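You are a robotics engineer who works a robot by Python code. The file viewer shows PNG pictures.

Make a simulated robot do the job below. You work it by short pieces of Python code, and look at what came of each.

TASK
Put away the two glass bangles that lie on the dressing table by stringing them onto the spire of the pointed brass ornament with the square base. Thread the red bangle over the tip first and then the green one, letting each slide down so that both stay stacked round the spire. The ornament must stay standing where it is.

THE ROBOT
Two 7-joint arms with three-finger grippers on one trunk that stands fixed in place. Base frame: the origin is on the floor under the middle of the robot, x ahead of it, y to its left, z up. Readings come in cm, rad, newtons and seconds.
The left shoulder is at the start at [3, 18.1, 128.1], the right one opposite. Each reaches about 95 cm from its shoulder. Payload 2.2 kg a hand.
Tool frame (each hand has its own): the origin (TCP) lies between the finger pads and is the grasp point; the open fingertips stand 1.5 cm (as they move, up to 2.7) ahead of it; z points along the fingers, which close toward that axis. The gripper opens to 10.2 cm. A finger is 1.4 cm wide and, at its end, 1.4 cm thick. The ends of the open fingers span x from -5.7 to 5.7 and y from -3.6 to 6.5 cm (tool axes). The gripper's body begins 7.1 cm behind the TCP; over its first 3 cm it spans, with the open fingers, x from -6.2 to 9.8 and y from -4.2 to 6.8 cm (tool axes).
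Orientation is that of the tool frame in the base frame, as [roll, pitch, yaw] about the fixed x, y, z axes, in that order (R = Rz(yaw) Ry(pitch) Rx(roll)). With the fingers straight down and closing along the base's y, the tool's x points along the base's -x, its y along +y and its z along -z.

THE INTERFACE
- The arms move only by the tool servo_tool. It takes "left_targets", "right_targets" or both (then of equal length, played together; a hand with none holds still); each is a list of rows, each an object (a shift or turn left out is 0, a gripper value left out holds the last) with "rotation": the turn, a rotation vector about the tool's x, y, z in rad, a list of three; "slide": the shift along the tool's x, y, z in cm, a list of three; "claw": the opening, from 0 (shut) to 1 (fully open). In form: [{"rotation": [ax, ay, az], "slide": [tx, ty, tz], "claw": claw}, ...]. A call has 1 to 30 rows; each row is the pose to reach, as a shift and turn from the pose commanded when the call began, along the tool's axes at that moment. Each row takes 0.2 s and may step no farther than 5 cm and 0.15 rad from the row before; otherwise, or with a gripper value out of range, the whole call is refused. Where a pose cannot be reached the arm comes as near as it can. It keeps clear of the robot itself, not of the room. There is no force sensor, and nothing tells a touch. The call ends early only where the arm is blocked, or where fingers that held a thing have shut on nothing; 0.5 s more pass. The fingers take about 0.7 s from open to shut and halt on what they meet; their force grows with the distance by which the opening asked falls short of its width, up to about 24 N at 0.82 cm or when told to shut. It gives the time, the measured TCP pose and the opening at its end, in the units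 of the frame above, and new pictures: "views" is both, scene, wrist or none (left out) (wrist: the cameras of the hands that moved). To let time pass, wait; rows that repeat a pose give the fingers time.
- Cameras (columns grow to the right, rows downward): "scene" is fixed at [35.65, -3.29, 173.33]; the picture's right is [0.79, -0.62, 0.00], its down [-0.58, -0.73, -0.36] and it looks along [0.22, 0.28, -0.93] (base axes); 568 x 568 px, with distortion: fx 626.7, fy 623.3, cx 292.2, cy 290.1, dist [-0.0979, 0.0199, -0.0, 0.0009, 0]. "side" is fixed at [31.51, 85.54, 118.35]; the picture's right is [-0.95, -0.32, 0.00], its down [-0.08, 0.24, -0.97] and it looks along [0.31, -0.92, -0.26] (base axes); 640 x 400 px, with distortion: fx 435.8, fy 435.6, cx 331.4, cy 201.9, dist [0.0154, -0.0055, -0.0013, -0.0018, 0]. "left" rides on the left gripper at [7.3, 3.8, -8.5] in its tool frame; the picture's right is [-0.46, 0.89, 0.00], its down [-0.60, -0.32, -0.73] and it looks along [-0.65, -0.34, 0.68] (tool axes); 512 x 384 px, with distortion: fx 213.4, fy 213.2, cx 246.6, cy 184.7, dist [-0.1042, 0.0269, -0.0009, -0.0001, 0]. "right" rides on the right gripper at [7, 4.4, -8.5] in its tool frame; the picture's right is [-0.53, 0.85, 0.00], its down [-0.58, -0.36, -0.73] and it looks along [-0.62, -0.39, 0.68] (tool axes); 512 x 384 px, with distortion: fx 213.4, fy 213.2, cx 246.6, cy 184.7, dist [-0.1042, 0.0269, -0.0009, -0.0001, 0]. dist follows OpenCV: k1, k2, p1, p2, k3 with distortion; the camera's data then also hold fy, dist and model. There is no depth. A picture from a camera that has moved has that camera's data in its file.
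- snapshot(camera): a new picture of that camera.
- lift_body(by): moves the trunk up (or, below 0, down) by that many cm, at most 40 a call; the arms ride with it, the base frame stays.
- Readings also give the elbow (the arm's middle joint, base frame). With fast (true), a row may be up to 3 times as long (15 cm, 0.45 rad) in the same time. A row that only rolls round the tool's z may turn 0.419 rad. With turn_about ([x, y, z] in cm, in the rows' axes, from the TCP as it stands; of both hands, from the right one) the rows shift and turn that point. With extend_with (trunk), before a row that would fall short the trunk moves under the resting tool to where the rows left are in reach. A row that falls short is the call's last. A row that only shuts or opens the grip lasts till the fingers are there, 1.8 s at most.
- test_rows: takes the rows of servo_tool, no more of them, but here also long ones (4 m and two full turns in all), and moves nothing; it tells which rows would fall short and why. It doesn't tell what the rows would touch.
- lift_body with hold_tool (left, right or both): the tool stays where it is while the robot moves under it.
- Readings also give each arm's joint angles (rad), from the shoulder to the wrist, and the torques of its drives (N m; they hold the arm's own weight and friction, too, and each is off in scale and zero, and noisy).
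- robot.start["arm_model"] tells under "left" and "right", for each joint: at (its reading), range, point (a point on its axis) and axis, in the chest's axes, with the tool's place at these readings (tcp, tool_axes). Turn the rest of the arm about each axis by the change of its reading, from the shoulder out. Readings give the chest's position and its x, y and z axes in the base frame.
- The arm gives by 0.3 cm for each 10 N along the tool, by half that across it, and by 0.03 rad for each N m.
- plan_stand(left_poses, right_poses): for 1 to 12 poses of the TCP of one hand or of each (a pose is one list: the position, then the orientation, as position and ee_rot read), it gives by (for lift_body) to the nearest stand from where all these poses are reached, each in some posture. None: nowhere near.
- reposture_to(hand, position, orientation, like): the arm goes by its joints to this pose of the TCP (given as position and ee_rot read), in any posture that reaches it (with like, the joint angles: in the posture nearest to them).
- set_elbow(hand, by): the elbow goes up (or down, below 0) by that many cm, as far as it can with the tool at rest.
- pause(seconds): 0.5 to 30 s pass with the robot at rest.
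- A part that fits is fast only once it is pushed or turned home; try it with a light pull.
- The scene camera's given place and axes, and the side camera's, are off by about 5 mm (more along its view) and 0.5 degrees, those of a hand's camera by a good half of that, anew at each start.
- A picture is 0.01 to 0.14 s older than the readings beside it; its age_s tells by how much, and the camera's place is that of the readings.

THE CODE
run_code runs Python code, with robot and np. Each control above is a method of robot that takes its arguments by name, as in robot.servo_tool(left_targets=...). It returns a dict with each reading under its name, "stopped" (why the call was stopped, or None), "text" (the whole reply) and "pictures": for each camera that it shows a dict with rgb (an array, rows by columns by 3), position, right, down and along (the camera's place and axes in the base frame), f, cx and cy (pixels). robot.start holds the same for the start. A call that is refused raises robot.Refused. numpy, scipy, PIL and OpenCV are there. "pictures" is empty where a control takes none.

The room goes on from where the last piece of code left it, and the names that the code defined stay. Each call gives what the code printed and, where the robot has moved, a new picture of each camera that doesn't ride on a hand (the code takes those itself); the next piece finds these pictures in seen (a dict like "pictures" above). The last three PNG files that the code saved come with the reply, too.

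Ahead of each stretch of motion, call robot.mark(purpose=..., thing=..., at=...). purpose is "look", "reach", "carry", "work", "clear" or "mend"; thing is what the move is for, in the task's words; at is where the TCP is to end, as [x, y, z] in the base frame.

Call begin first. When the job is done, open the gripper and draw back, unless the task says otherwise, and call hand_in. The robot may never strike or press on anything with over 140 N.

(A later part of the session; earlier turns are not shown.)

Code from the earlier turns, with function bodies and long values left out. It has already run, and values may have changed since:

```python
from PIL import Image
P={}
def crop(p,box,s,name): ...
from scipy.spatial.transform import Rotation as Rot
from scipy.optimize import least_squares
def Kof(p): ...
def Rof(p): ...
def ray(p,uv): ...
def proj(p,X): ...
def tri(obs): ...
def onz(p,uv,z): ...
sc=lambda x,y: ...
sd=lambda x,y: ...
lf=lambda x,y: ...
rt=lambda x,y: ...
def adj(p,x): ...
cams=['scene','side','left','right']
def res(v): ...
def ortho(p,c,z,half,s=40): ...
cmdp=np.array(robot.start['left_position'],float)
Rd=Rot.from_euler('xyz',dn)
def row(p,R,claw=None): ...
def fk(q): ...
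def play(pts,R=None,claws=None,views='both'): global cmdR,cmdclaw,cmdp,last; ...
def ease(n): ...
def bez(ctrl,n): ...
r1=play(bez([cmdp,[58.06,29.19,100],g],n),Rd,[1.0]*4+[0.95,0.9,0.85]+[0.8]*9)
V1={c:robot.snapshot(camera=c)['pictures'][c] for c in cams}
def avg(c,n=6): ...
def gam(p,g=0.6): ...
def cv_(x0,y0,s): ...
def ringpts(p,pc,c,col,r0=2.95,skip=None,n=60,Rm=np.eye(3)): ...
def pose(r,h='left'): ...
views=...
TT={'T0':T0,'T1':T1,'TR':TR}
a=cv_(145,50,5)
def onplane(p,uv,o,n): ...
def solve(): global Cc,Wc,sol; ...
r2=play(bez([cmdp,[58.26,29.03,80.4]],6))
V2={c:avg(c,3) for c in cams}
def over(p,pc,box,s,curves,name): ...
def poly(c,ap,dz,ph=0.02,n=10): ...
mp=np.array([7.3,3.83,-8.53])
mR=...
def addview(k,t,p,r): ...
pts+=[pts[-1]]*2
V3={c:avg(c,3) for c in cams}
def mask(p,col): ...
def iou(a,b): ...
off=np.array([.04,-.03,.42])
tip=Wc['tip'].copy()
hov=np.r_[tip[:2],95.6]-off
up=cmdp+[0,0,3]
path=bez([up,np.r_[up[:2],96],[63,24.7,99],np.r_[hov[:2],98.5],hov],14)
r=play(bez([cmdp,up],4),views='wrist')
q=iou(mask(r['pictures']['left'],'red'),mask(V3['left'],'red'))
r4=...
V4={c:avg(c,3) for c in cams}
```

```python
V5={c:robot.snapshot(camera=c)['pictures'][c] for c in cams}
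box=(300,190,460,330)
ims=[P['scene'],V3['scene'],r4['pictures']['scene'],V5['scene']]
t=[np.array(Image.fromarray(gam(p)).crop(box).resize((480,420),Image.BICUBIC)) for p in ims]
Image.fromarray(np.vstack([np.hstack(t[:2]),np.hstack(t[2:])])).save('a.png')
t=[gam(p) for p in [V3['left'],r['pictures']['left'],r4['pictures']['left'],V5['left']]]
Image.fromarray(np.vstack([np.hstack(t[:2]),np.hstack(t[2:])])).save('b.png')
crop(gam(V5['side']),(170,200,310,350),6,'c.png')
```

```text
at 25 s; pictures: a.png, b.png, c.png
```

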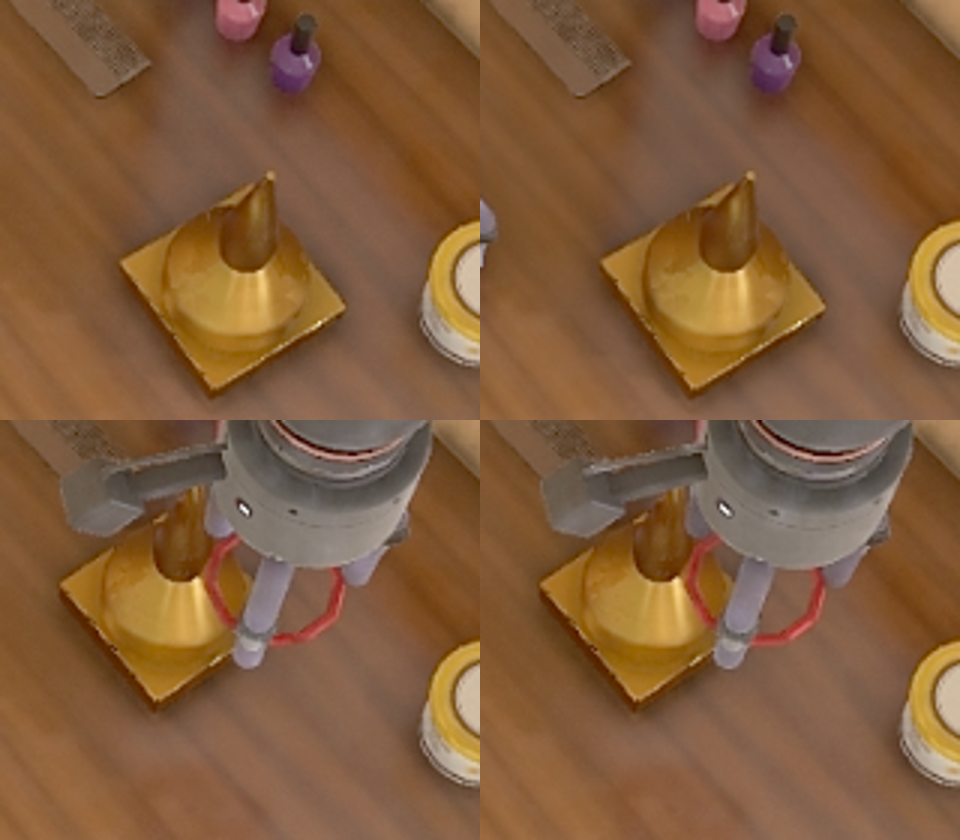

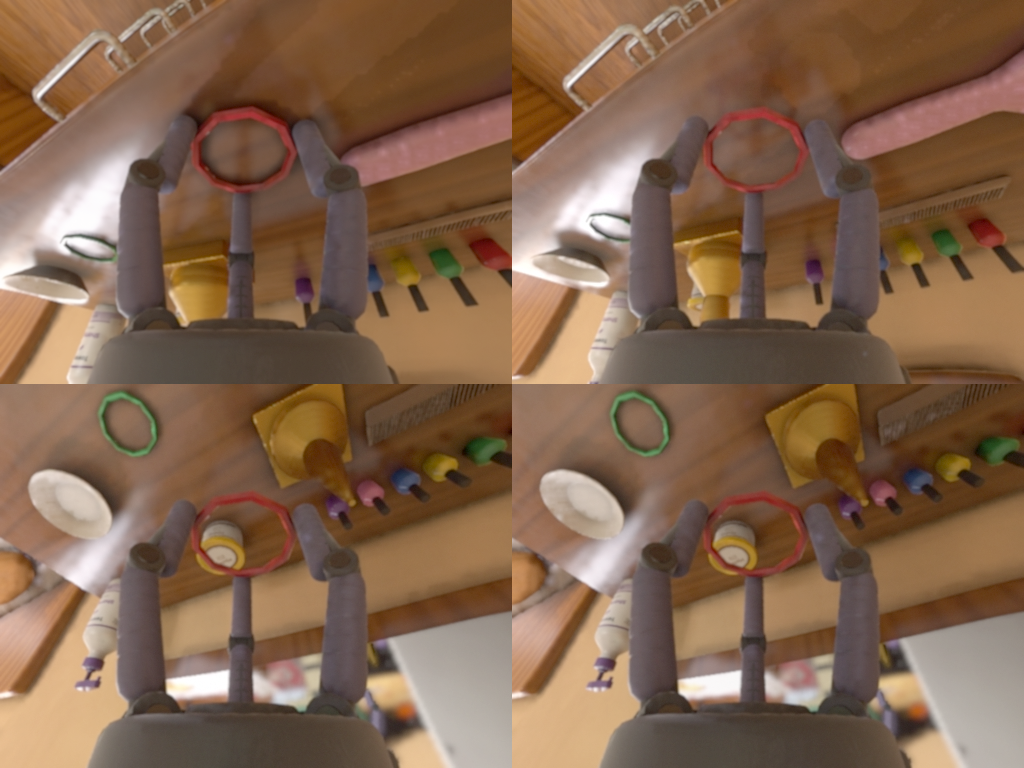

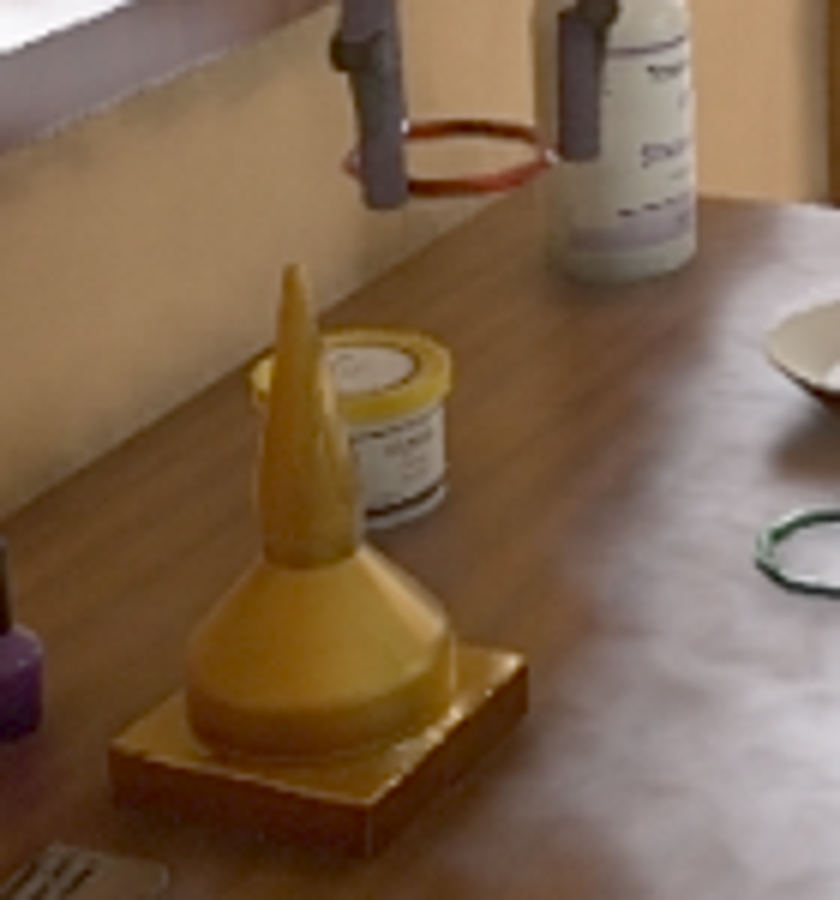

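```python
addview('l4','T4',V4['left'],r4)
def wcam(k): 
    p,_,t=views[k];return adj(p,np.r_[TT[t][1].apply(sol.x[12:15]),TT[t][1].apply(sol.x[15:18])])
L4=wcam('l4');s5=cv_(170,200,6);r5=cv_(372,0,6)
print('tip',tri([(Cc['side'],s5(293,267)),(Cc['right'],r5(690,381)),(L4,(354,120.5))]))
print('c2',tri([(Cc['side'],s5(527,655)),(Cc['right'],r5(229,200)),(L4,(252,32))]),Wc['c2'])
print('c1',tri([(Cc['side'],s5(370,803)),(Cc['right'],r5(543,40))]),Wc['c1'])
print('c3',onz(L4,a(686,273),77.8),'c4',onz(Cc['side'],s5(108,745),77.8))
uv=ringpts(V4['left'],L4,TT['T4'][0]-[0,0,2.3],'red')
def fitring(pc,uv,c0):
    def f(v):
        R=Rot.from_rotvec(v[3:]);Q=R.inv().apply(onplane(pc,uv,v[:3],R.apply([0,0,1]))-v[:3]);th=(np.arctan2(Q[:,1],Q[:,0]))%(np.pi/5)-np.pi/10
        return np.hypot(Q[:,0],Q[:,1])*np.cos(th)-2.92
    o=least_squares(f,np.r_[c0,0,0,0],loss='soft_l1',f_scale=.05);return o.x.round(3),o.fun.std()
print(len(uv),fitring(L4,uv,TT['T4'][0]-[0,0,2.3]))
crop(gam(V4['left']),(240,0,400,150),6,'a.png')
Image.fromarray(np.vstack([gam(P['side'])[200:400,0:400],gam(V5['side'])[200:400,0:400]])).resize((1000,1000),Image.BICUBIC).save('b.png')
```

```text
T4 [71.04 17.44 95.51] [ 3.1410e+00  2.0000e-03 -3.1388e+00]
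tip (array([72.37, 24.45, 91.95]), [array([-0.8, -0.7]), array([-0.4, -0. ]), array([-0.7, -2.2])])
c2 (array([67.7 , 19.96, 77.76]), [array([0. , 0.4]), array([0.4, 0.8]), array([-1. , -1.2])]) [65.97496346 13.32006763 77.85733906]
c1 (array([67.96, 28.95, 77.88]), [array([-0.2, -0.1]), array([-0. , -0.1])]) [66.77554537 22.17915301 77.79501133]
c3 [76.81101786 19.7686239  77.8       ] c4 [76.908362   28.50250668 77.8       ]
60 (array([ 7.1011e+01,  1.7371e+01,  9.3175e+01, -6.0000e-03, -1.5000e-02,
       -2.4000e-02]), np.float64(0.05378622496459303))
at 25 s; pictures: a.png, b.png
```

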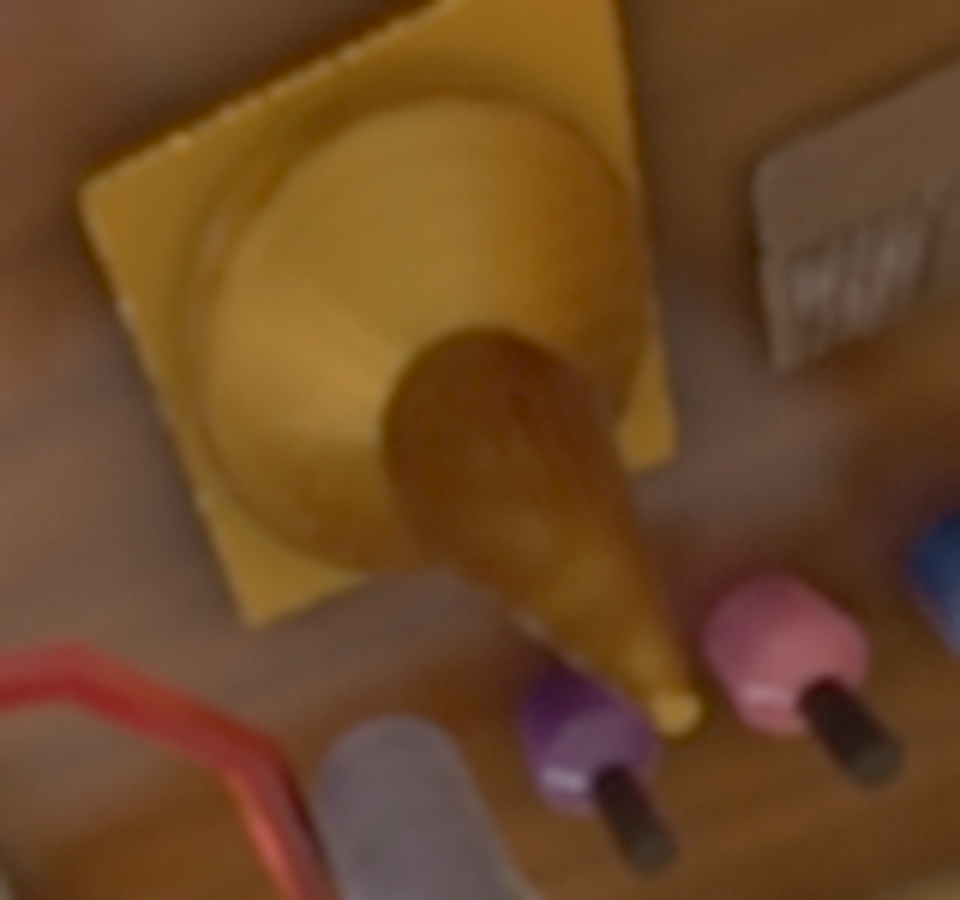

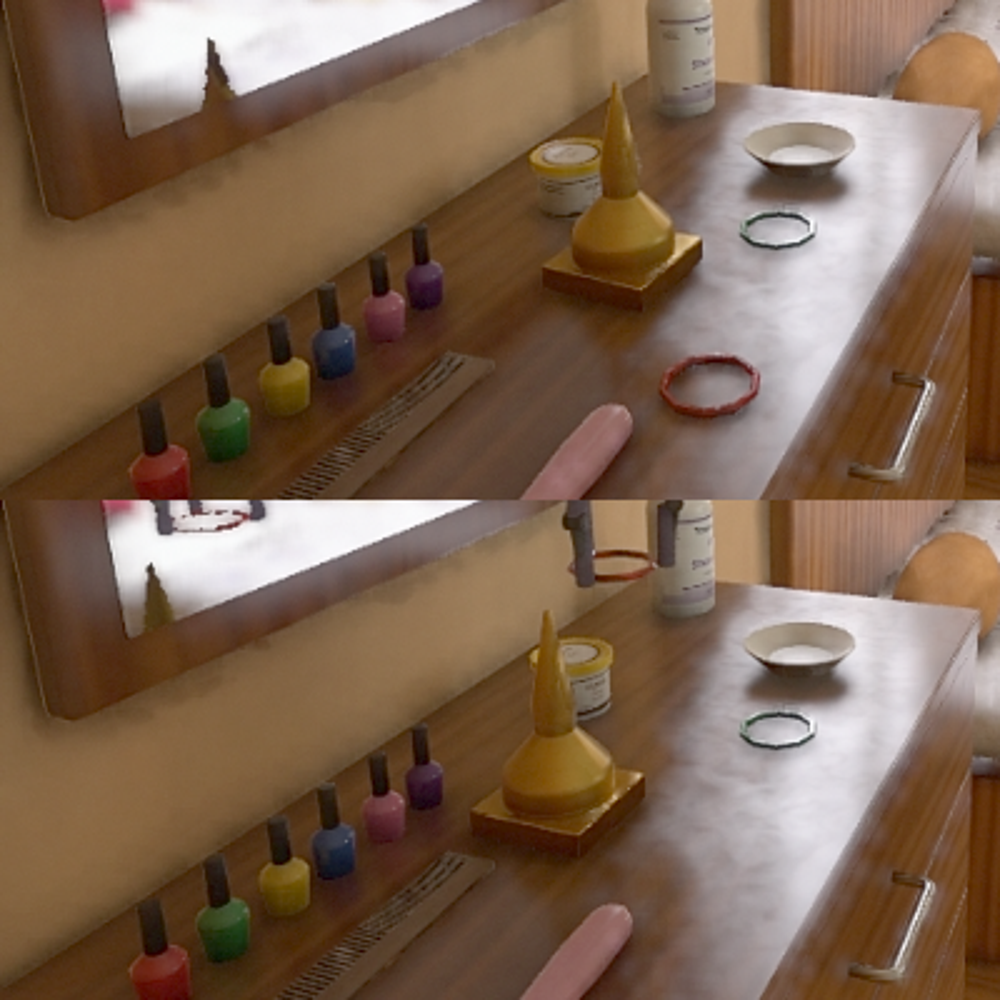

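```python
print(tri([(Cc['side'],s5(293,267)),(Cc['right'],r5(690,381)),(L4,cv_(240,0,6)(677,712))]))
tip=np.array([72.35,24.3,91.75]);off=np.array([.1,-.03,.35])
hov=np.r_[tip[:2],95.3]-off
tt=robot.test_rows(left_targets=[row(p,Rd) for p in [hov,hov-[0,0,10.5],hov-[-.6,0,10.5]]])['text'];print(tt)
if 'every row' in tt:
    robot.mark(purpose='carry',thing='red bangle',at=[72.35,24.3,85.4])
    r6=play(bez([cmdp,cmdp+[.2,1,1.2],hov+[0,0,1.5],hov],7))
    V6={c:robot.snapshot(camera=c)['pictures'][c] for c in ['side']};V6['left']=r6['pictures']['left']
    crop(gam(V6['left']),(145,20,345,220),5,'a.png')
    crop(gam(V6['side']),(170,160,310,320),6,'b.png')
```

```text
(array([72.33, 24.43, 91.92]), [array([-0.5, -0.5]), array([-0.6, -0.3]), array([ 0.3, -0.7])])
every row is in reach
stopped None t 29.2 pos [72.25, 24.27, 95.44] cmd [72.25 24.33 94.95] rot [-3.141, 0.002, -3.138] w 6.34 tq [-6.44, -20.31, -24.02, -10.2, 0.0, -0.33, -0.05] chest [0.51, 0.01, 128.02]
at 30 s; pictures: scene, side, a.png, b.png
```

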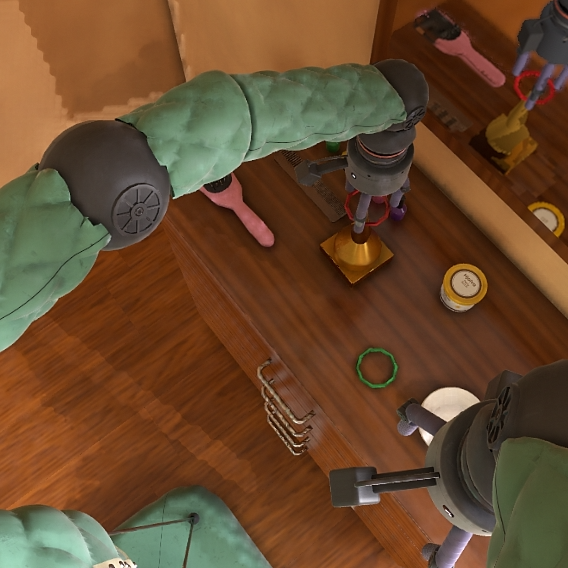

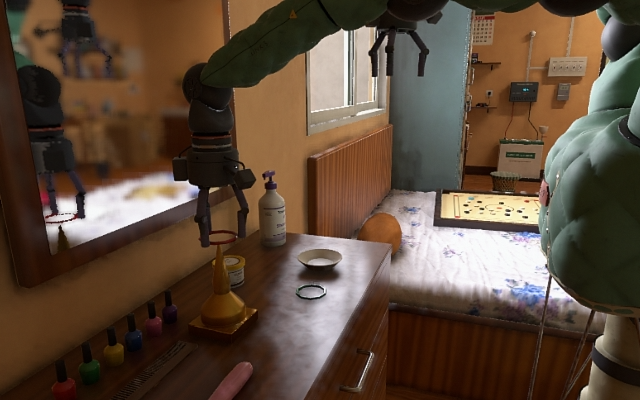

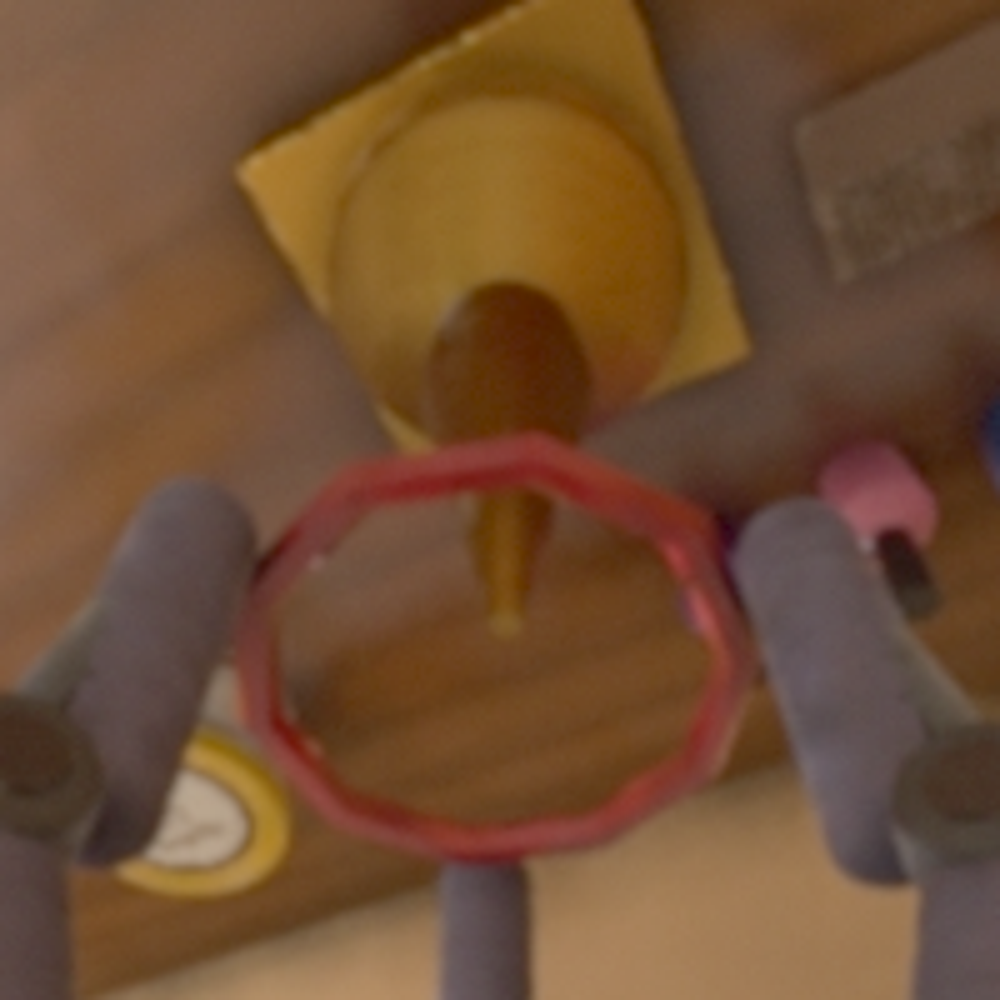

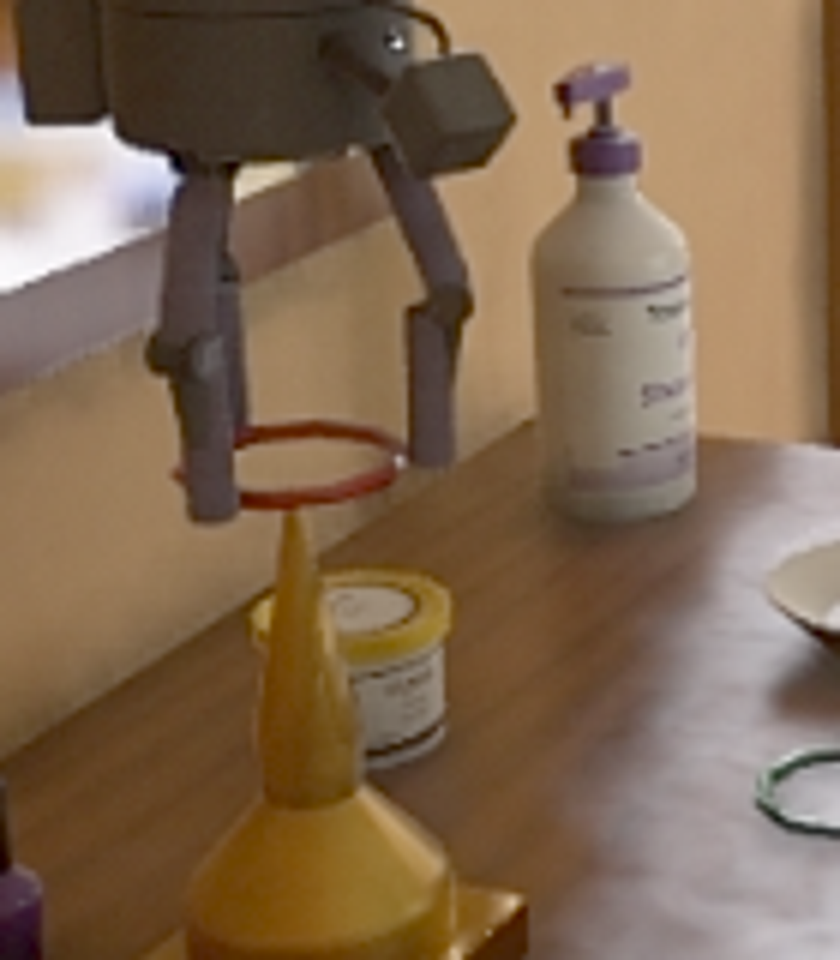

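```python
addview('l6','T6',V6['left'],r6);L6=wcam('l6')
X,e=tri([(Cc['side'],s5(293,267)),(L6,cv_(145,20,5)(505,622)),(L4,cv_(240,0,6)(677,712))]);print(X,e)
assert np.linalg.norm(X-[72.35,24.35,91.9])<.35
off=np.array([.05,-.03,.42]);low=np.array([72.35,24.37,85.6])
robot.mark(purpose='carry',thing='red bangle',at=list(low))
r7=play(bez([cmdp,low-off],9))
V7={'side':robot.snapshot(camera='side')['pictures']['side'],'left':r7['pictures']['left']}
crop(gam(V7['left']),(95,50,395,350),3,'a.png')
crop(gam(V7['side']),(160,200,300,360),6,'b.png')
```

```text
T6 [72.35 24.22 95.42] [-3.1411e+00  1.1000e-03 -3.1399e+00]
[72.34 24.38 91.86] [array([-0.4, -0.3]), array([ 0.1, -0.4]), array([-0.8, -0.7])]
stopped None t 34.3 pos [72.2, 24.39, 85.74] cmd [72.3  24.4  85.18] rot [3.141, 0.002, -3.138] w 6.34 tq [-6.58, -21.03, -23.28, -10.52, 0.1, -0.28, -0.16] chest [0.5, 0.01, 128.03]
at 36 s; pictures: scene, side, a.png, b.png
```

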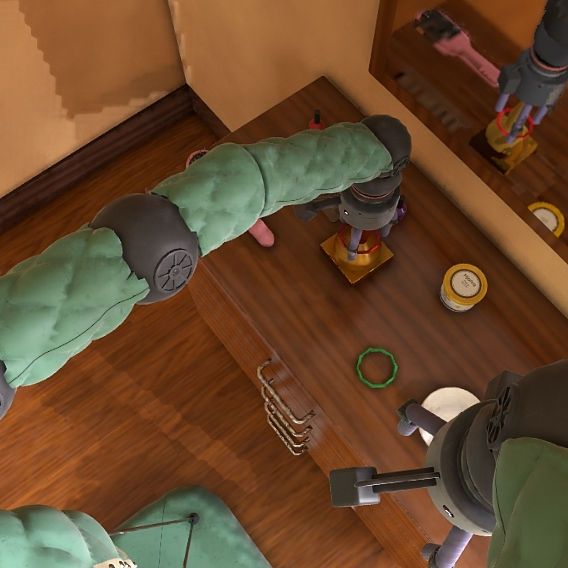

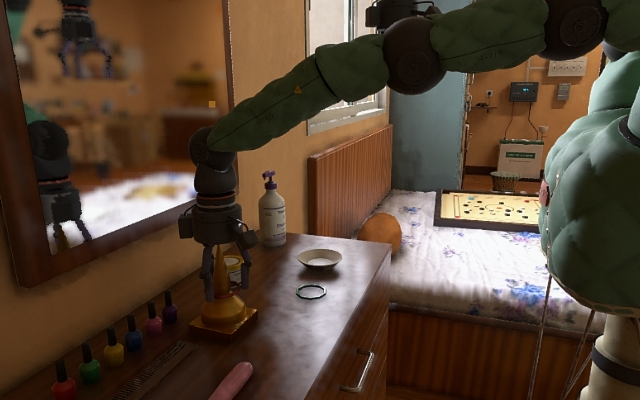

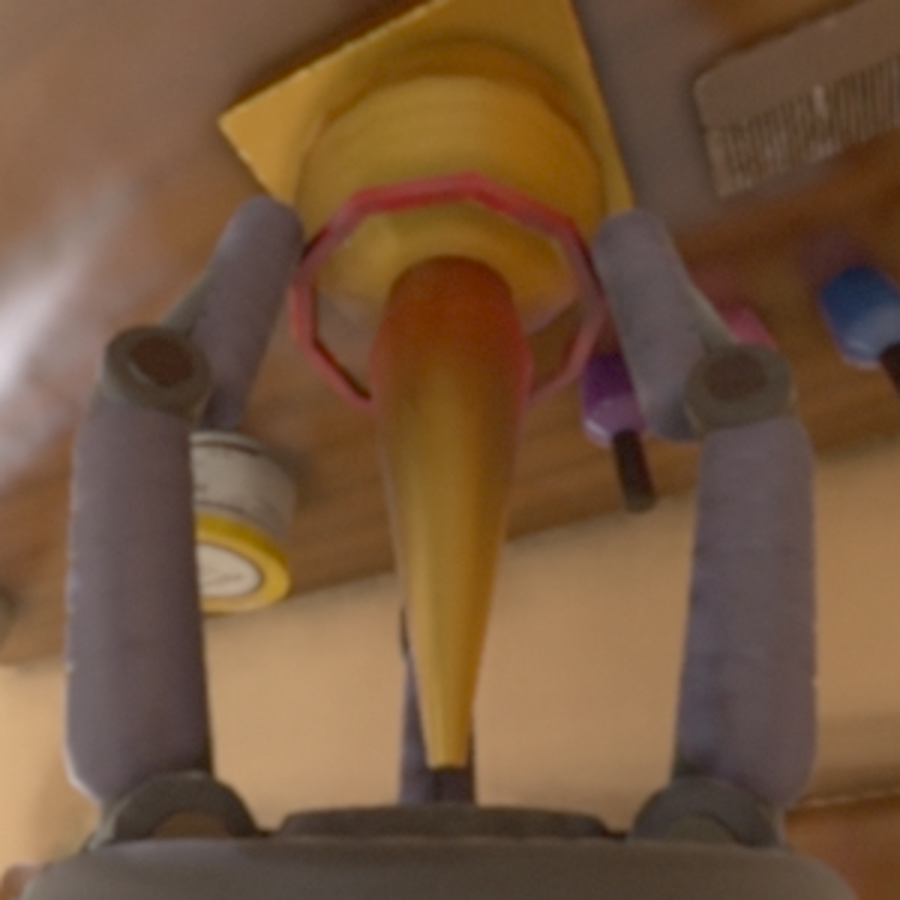

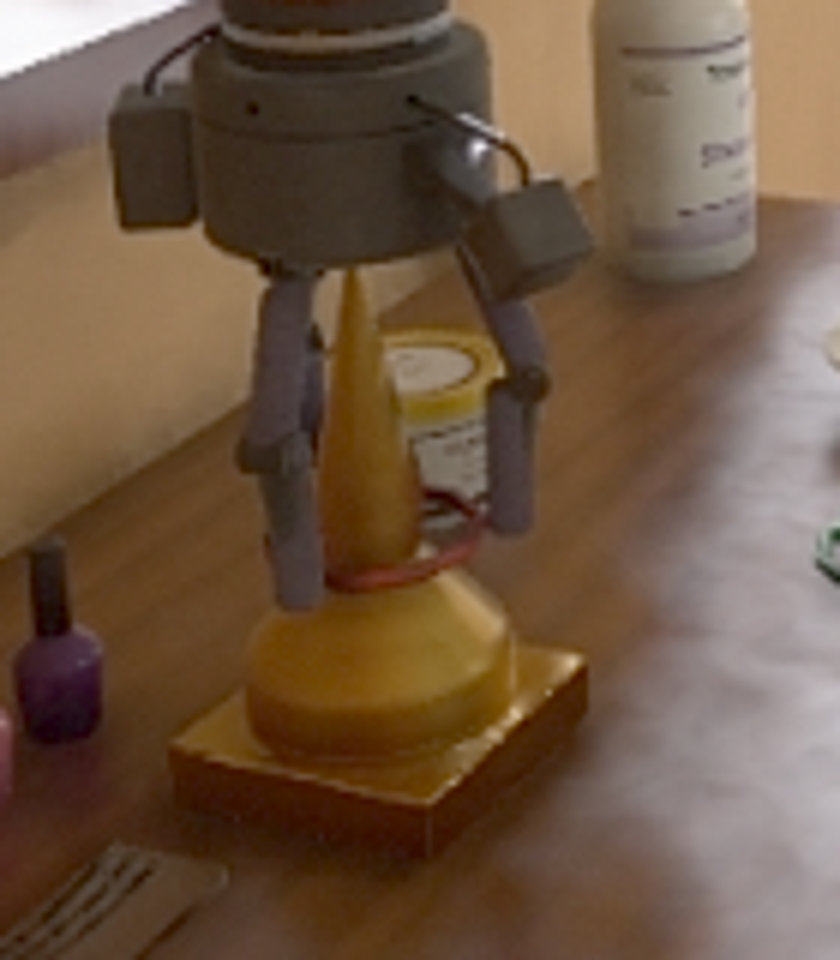

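```python
robot.mark(purpose='clear',thing='red bangle',at=[72.35,24.37,85.6])
r8=play([cmdp.copy()],None,[0.8])
V8={'side':robot.snapshot(camera='side')['pictures']['side'],'left':r8['pictures']['left']}
crop(gam(V8['left']),(145,50,345,230),5,'a.png')
crop(gam(V8['side']),(175,255,275,355),10,'b.png')
uv=ringpts(r8['pictures']['scene'],Cc['scene'],Wc['green'],'green');print(len(uv),onplane(Cc['scene'],uv,Wc['green'],np.array([0,0,1.])).mean(0))
```

```text
stopped None t 37.0 pos [72.19, 24.38, 85.7] cmd [72.3  24.4  85.18] rot [-3.141, 0.0, -3.138] w 7.92 tq [-6.1, -20.42, -22.9, -10.21, -0.05, -0.34, -0.11] chest [0.51, -0.0, 128.02]
60 [61.83654596  7.05640847 76.22547827]
at 37 s; pictures: scene, side, a.png, b.png
```

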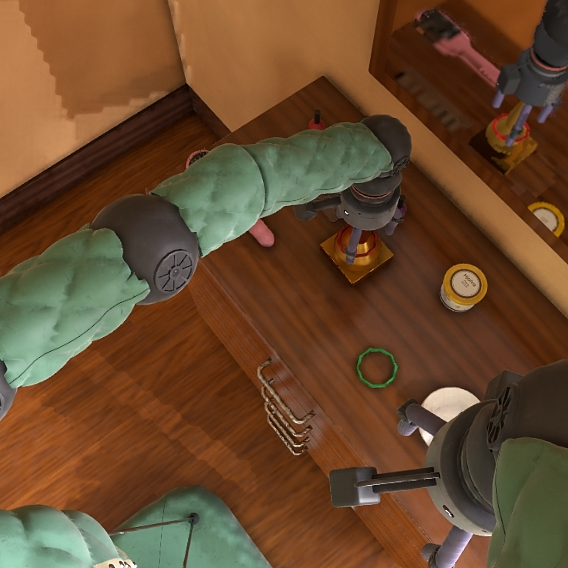

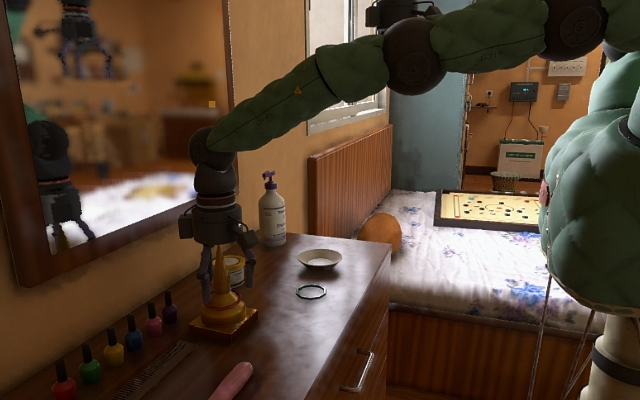

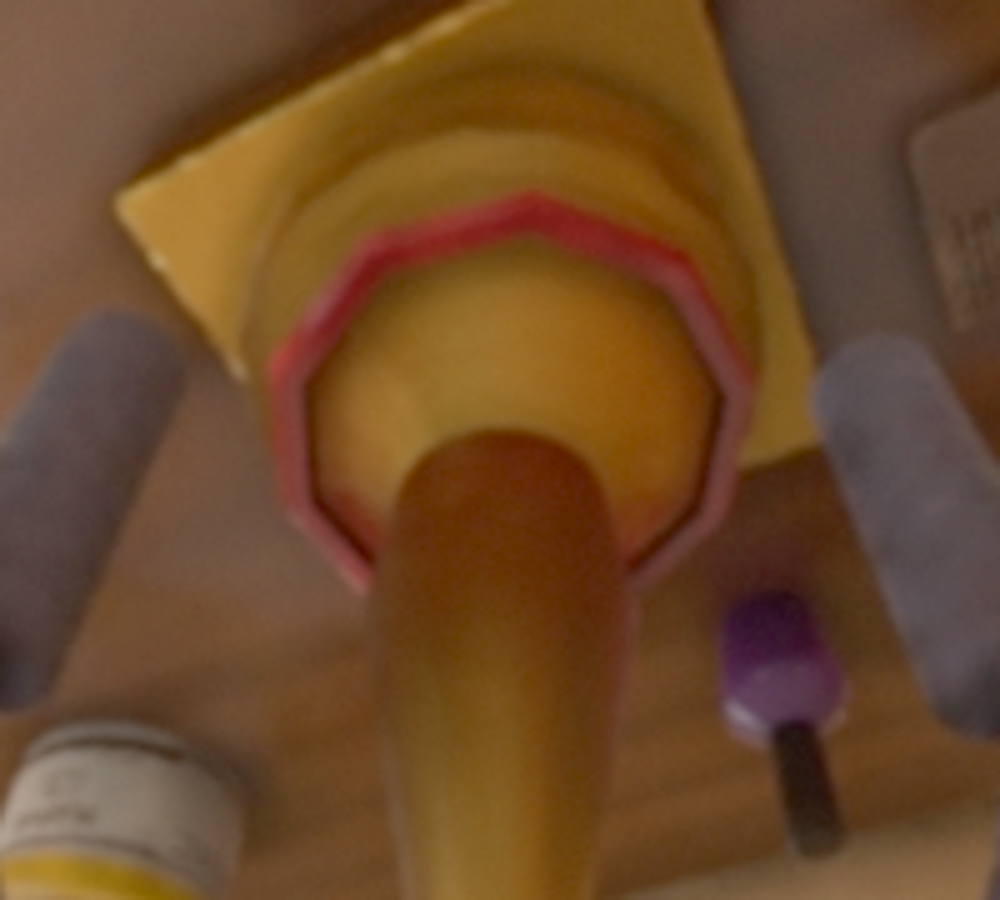

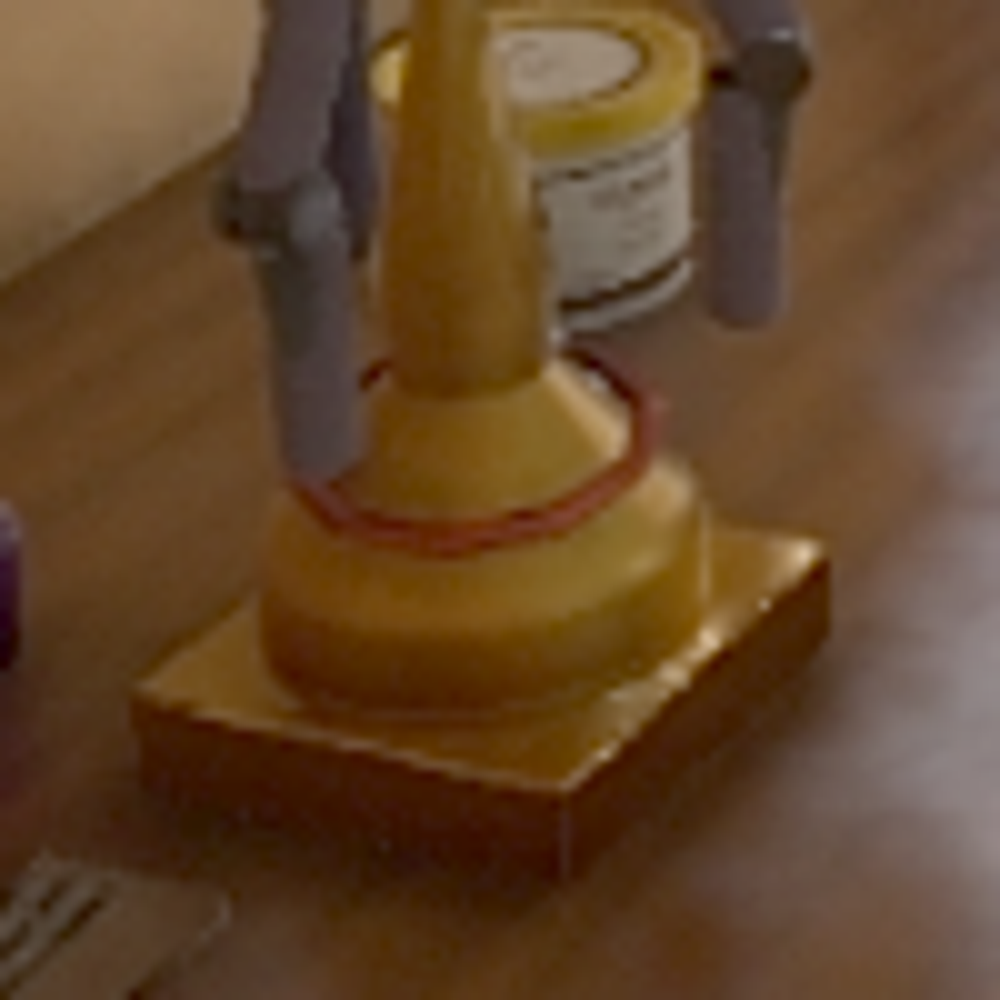

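```python
def chain(segs,n):
    c=np.vstack([np.array(segs[0][0])[None]]+[bez(s,200) for s in segs])
    s=np.r_[0,np.cumsum(np.linalg.norm(np.diff(c,axis=0),axis=1))]
    return np.array([np.interp(ease(n)*s[-1],s,c[:,j]) for j in range(3)]).T
g=np.array([61.84,7.1,80.4]);top=np.r_[cmdp[:2],94.2]
path=chain([[cmdp,top],[top,top+[0,0,6],np.r_[g[:2],101],np.r_[g[:2],90],g]],22)
print(np.c_[np.linalg.norm(path[:,:2]-tip[:2],axis=1),path[:,2]+.4-2.2-91.9].round(1).T)
robot.mark(purpose='reach',thing='green bangle',at=[61.84,7.06,78.4])
r9=play(path)
V9={'side':robot.snapshot(camera='side')['pictures']['side'],'left':r9['pictures']['left']}
addview('l9','T9',V9['left'],r9);L9=wcam('l9')
uv=ringpts(V9['left'],L9,Wc['green'],'green');fg=fitring(L9,uv,Wc['green']);print(len(uv),fg,fg[0][:3]-TT['T9'][0])
L2=wcam('l2');uv=ringpts(V2['left'],L2,Wc['red'],'red');fr=fitring(L2,uv,Wc['red']);print(len(uv),fr,fr[0][:3]-TT['T2'][0])
crop(gam(V9['left']),(145,60,345,240),5,'a.png')
crop(gam(V9['side']),(270,235,360,325),10,'b.png')
```

```text
[[  0.1   0.1   0.1   0.1   0.1   0.1   0.3   2.3   4.9   7.8  10.7  13.4
   15.8  17.6  18.8  19.6  19.9  20.1  20.1  20.2  20.2  20.2]
 [ -8.3  -7.5  -6.3  -4.8  -2.9  -0.7   1.7   3.4   4.2   4.3   3.9   2.9
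    1.3  -0.8  -3.2  -5.5  -7.7  -9.6 -11.1 -12.3 -13.  -13.3]]
stopped None t 42.6 pos [61.87, 6.97, 80.68] cmd [61.84  7.1  80.4 ] rot [3.141, 0.0, -3.138] w 7.92 tq [-5.11, -17.98, -20.82, -7.25, 0.07, -0.26, -0.12] chest [0.37, -0.07, 127.94]
T9 [61.86  6.93 80.71] [-3.1414e+00 -1.0000e-04 -3.1393e+00]
60 (array([ 6.1941e+01,  7.0770e+00,  7.6198e+01, -1.7000e-02, -9.0000e-03,
       -4.0000e-03]), np.float64(0.0254627504906156)) [ 0.07717286  0.14436206 -4.51685438]
60 (array([ 5.8300e+01,  2.9038e+01,  7.6057e+01, -3.1000e-02, -1.7000e-02,
        1.7000e-02]), np.float64(0.0348746061451203)) [-0.02297836  0.09705016 -4.80096684]
at 43 s; pictures: scene, side, a.png, b.png
```

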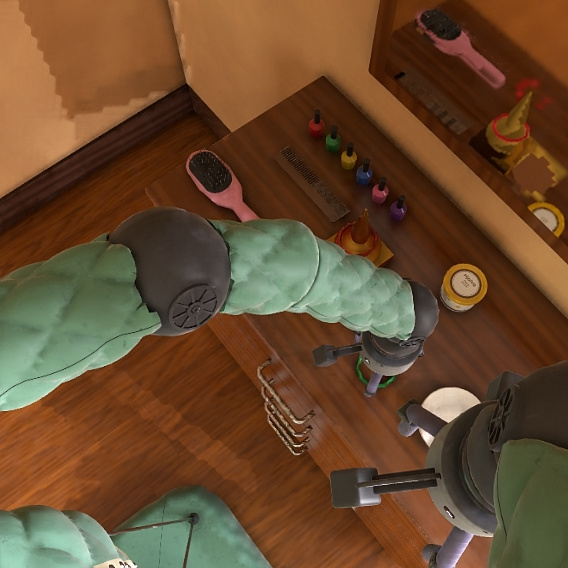

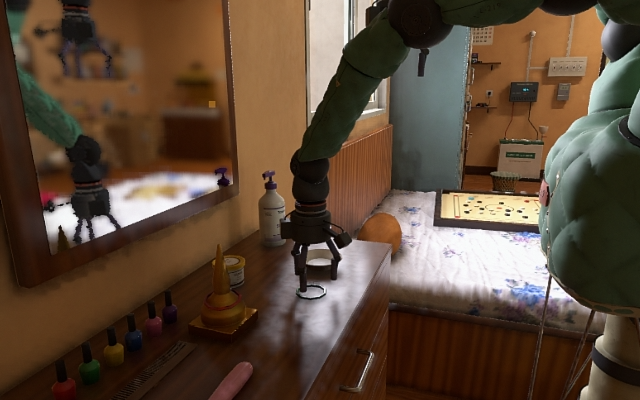

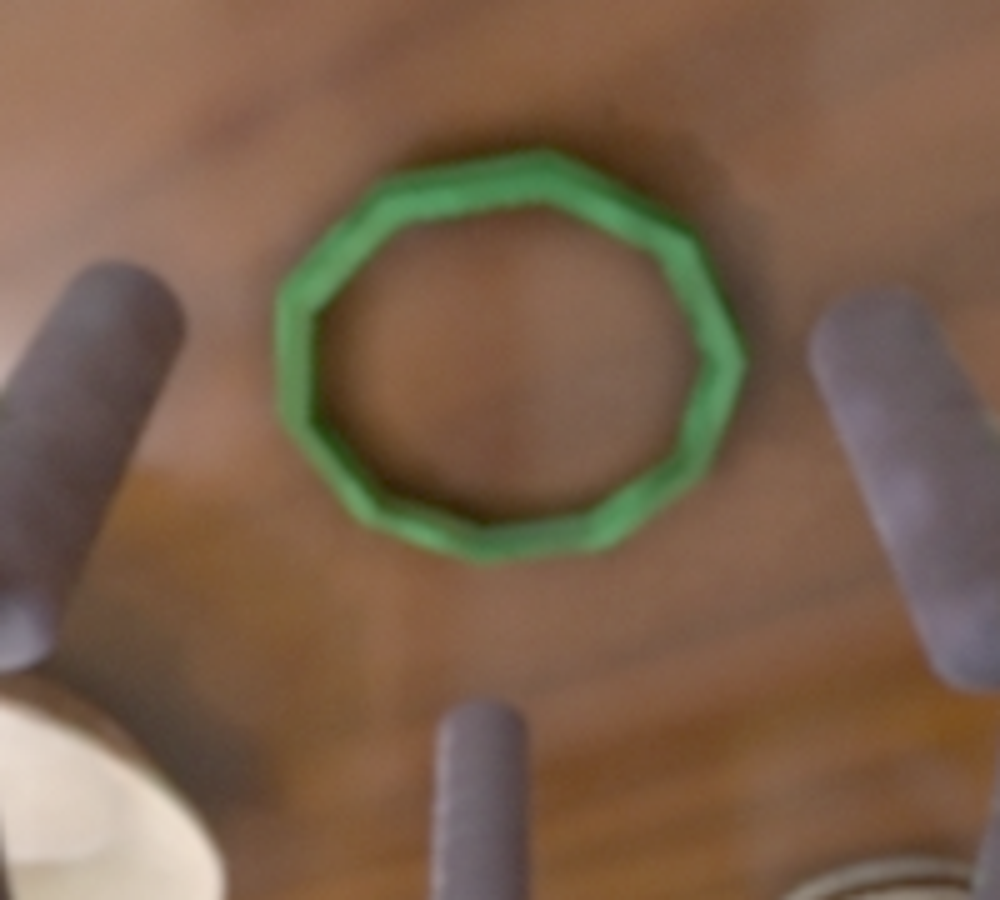

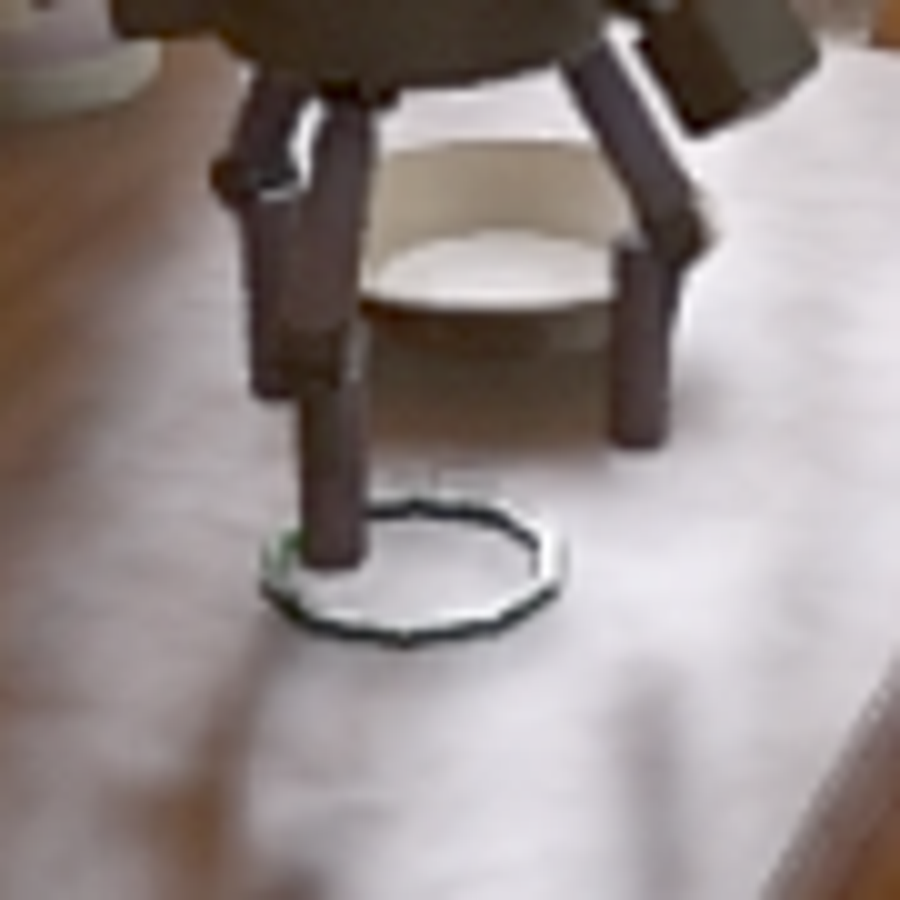

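```python
robot.mark(purpose='reach',thing='green bangle',at=[61.9,7.06,78.45])
pts=list(bez([cmdp,cmdp+[.04,.1,-2.27]],5));pts+=[pts[-1]]*2
r10=play(pts,None,[None]*5+[0.68,0.575])
V10={'side':robot.snapshot(camera='side')['pictures']['side'],'left':r10['pictures']['left']}
crop(gam(V10['left']),(145,70,345,230),5,'a.png')
crop(gam(V10['side']),(270,235,360,325),10,'b.png')
```

```text
stopped None t 49.5 pos [61.8, 7.18, 78.64] cmd [61.88  7.2  78.13] rot [3.135, 0.001, -3.141] w 6.3 tq [-5.23, -17.45, -19.75, -7.19, 0.11, -0.34, -0.14] chest [0.36, -0.07, 127.94]
at 51 s; pictures: scene, side, a.png, b.png
```

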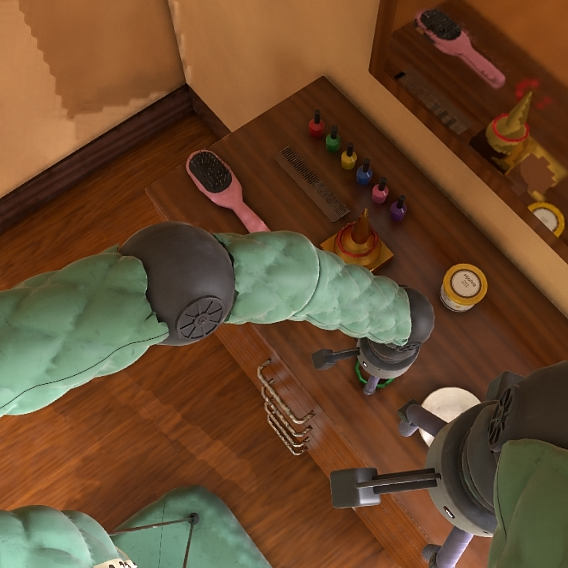

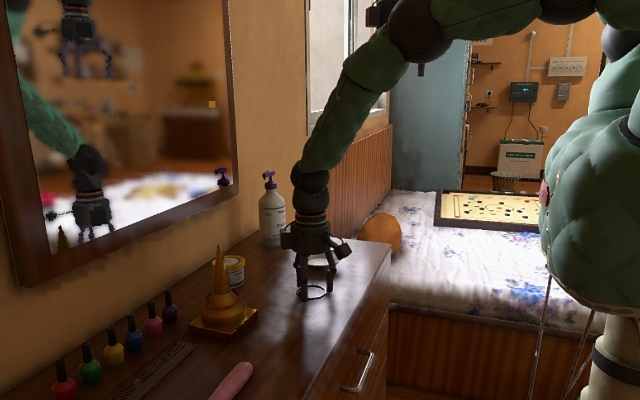

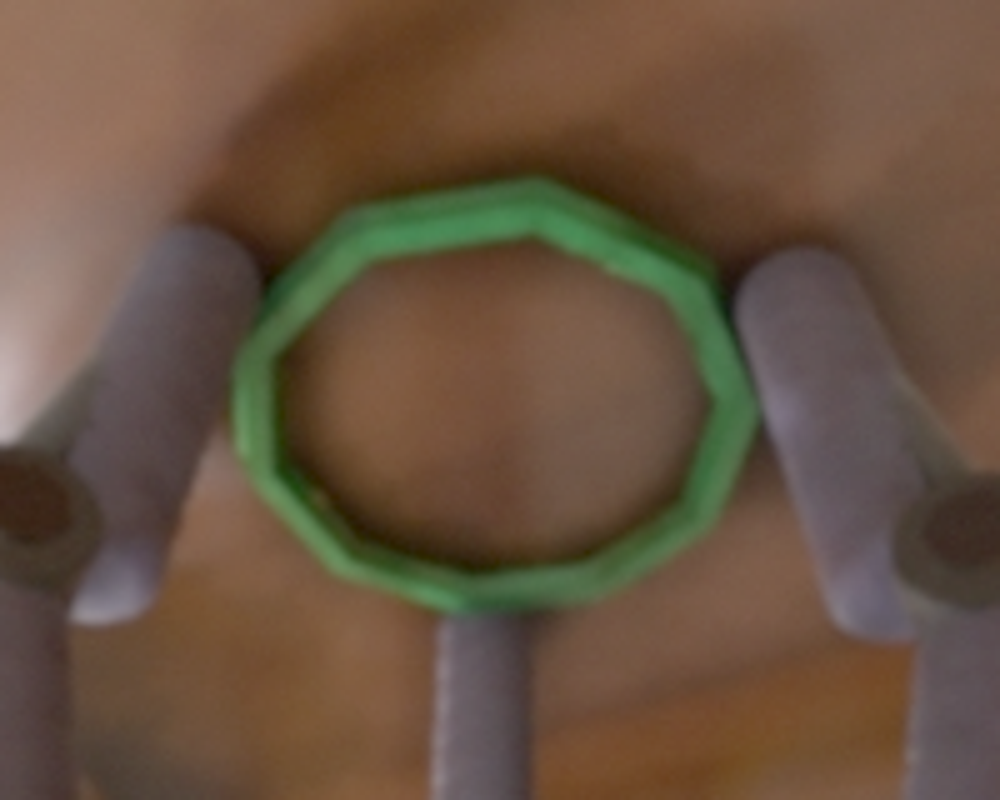

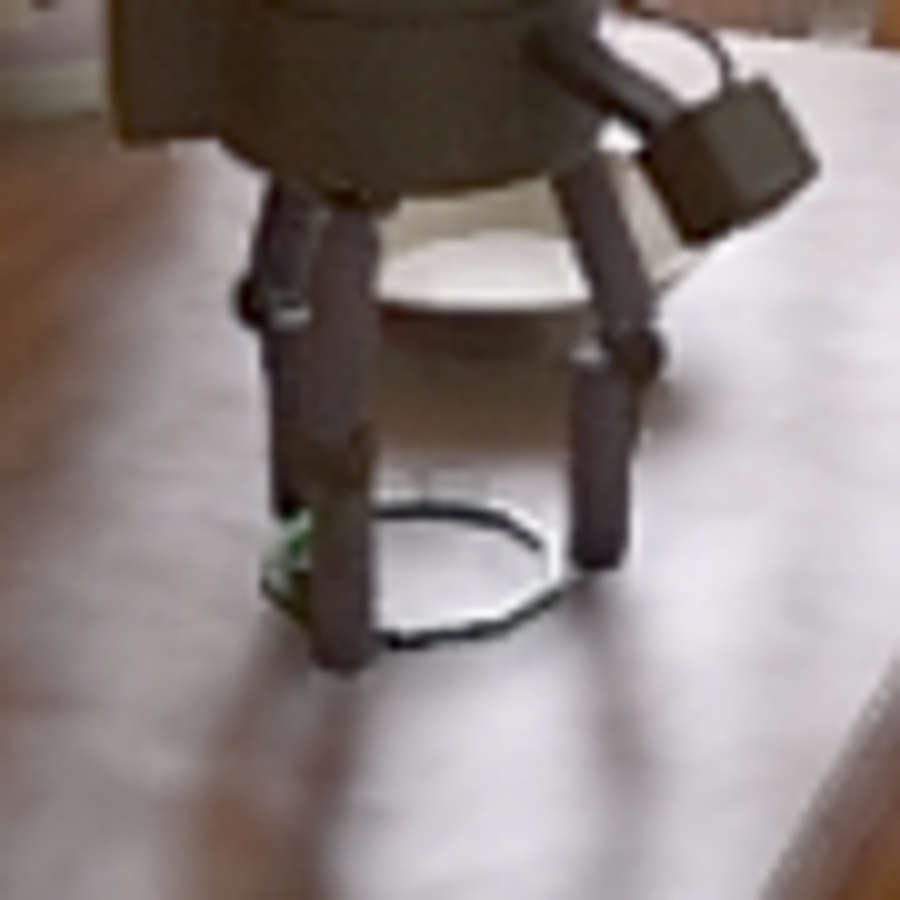

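```python
robot.mark(purpose='carry',thing='green bangle',at=[72.35,24.37,85.4])
hov=np.array([72.38,24.43,95.1]);up=cmdp+[0,0,3]
path=bez([up,np.r_[up[:2],96],[65.5,13.2,99.5],np.r_[hov[:2],99],hov],15)
print(np.c_[np.linalg.norm(path[:,:2]-tip[:2],axis=1),path[:,2]+.4-2.5-91.9].round(1).T)
m0=mask(V10['left'],'green')
r=play(bez([cmdp,up],4),views='wrist')
q=iou(mask(r['pictures']['left'],'green'),m0);print(q)
if q>.6 and r['left_grip_width']>6.15:
    r11=play(path)
V11={'side':robot.snapshot(camera='side')['pictures']['side'],'left':last['pictures']['left']}
crop(gam(V11['left']),(145,20,345,220),5,'a.png')
crop(gam(V11['side']),(170,200,310,350),6,'b.png')
```

```text
[[ 20.   20.   19.9  19.6  18.9  17.6  15.6  13.   10.    7.1   4.4   2.1
    0.6   0.1   0.1]
 [-12.5 -11.3  -9.5  -7.3  -4.6  -1.9   0.5   2.3   3.4   3.8   3.8   3.3
    2.4   1.5   1.1]]
stopped None t 53.1 pos [61.72, 7.25, 81.51] cmd [61.88  7.2  81.13] rot [3.133, 0.001, -3.141] w 6.3 tq [-5.81, -18.57, -21.09, -6.71, 0.11, -0.32, -0.07] chest [0.36, -0.07, 127.94]
0.8360215053763441
stopped None t 57.9 pos [72.53, 24.32, 95.25] cmd [72.38 24.43 95.1 ] rot [3.14, -0.002, -3.141] w 6.3 tq [-6.85, -21.22, -23.81, -9.64, 0.01, -0.4, 0.02] chest [0.47, 0.03, 127.92]
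at 58 s; pictures: scene, side, a.png, b.png
```

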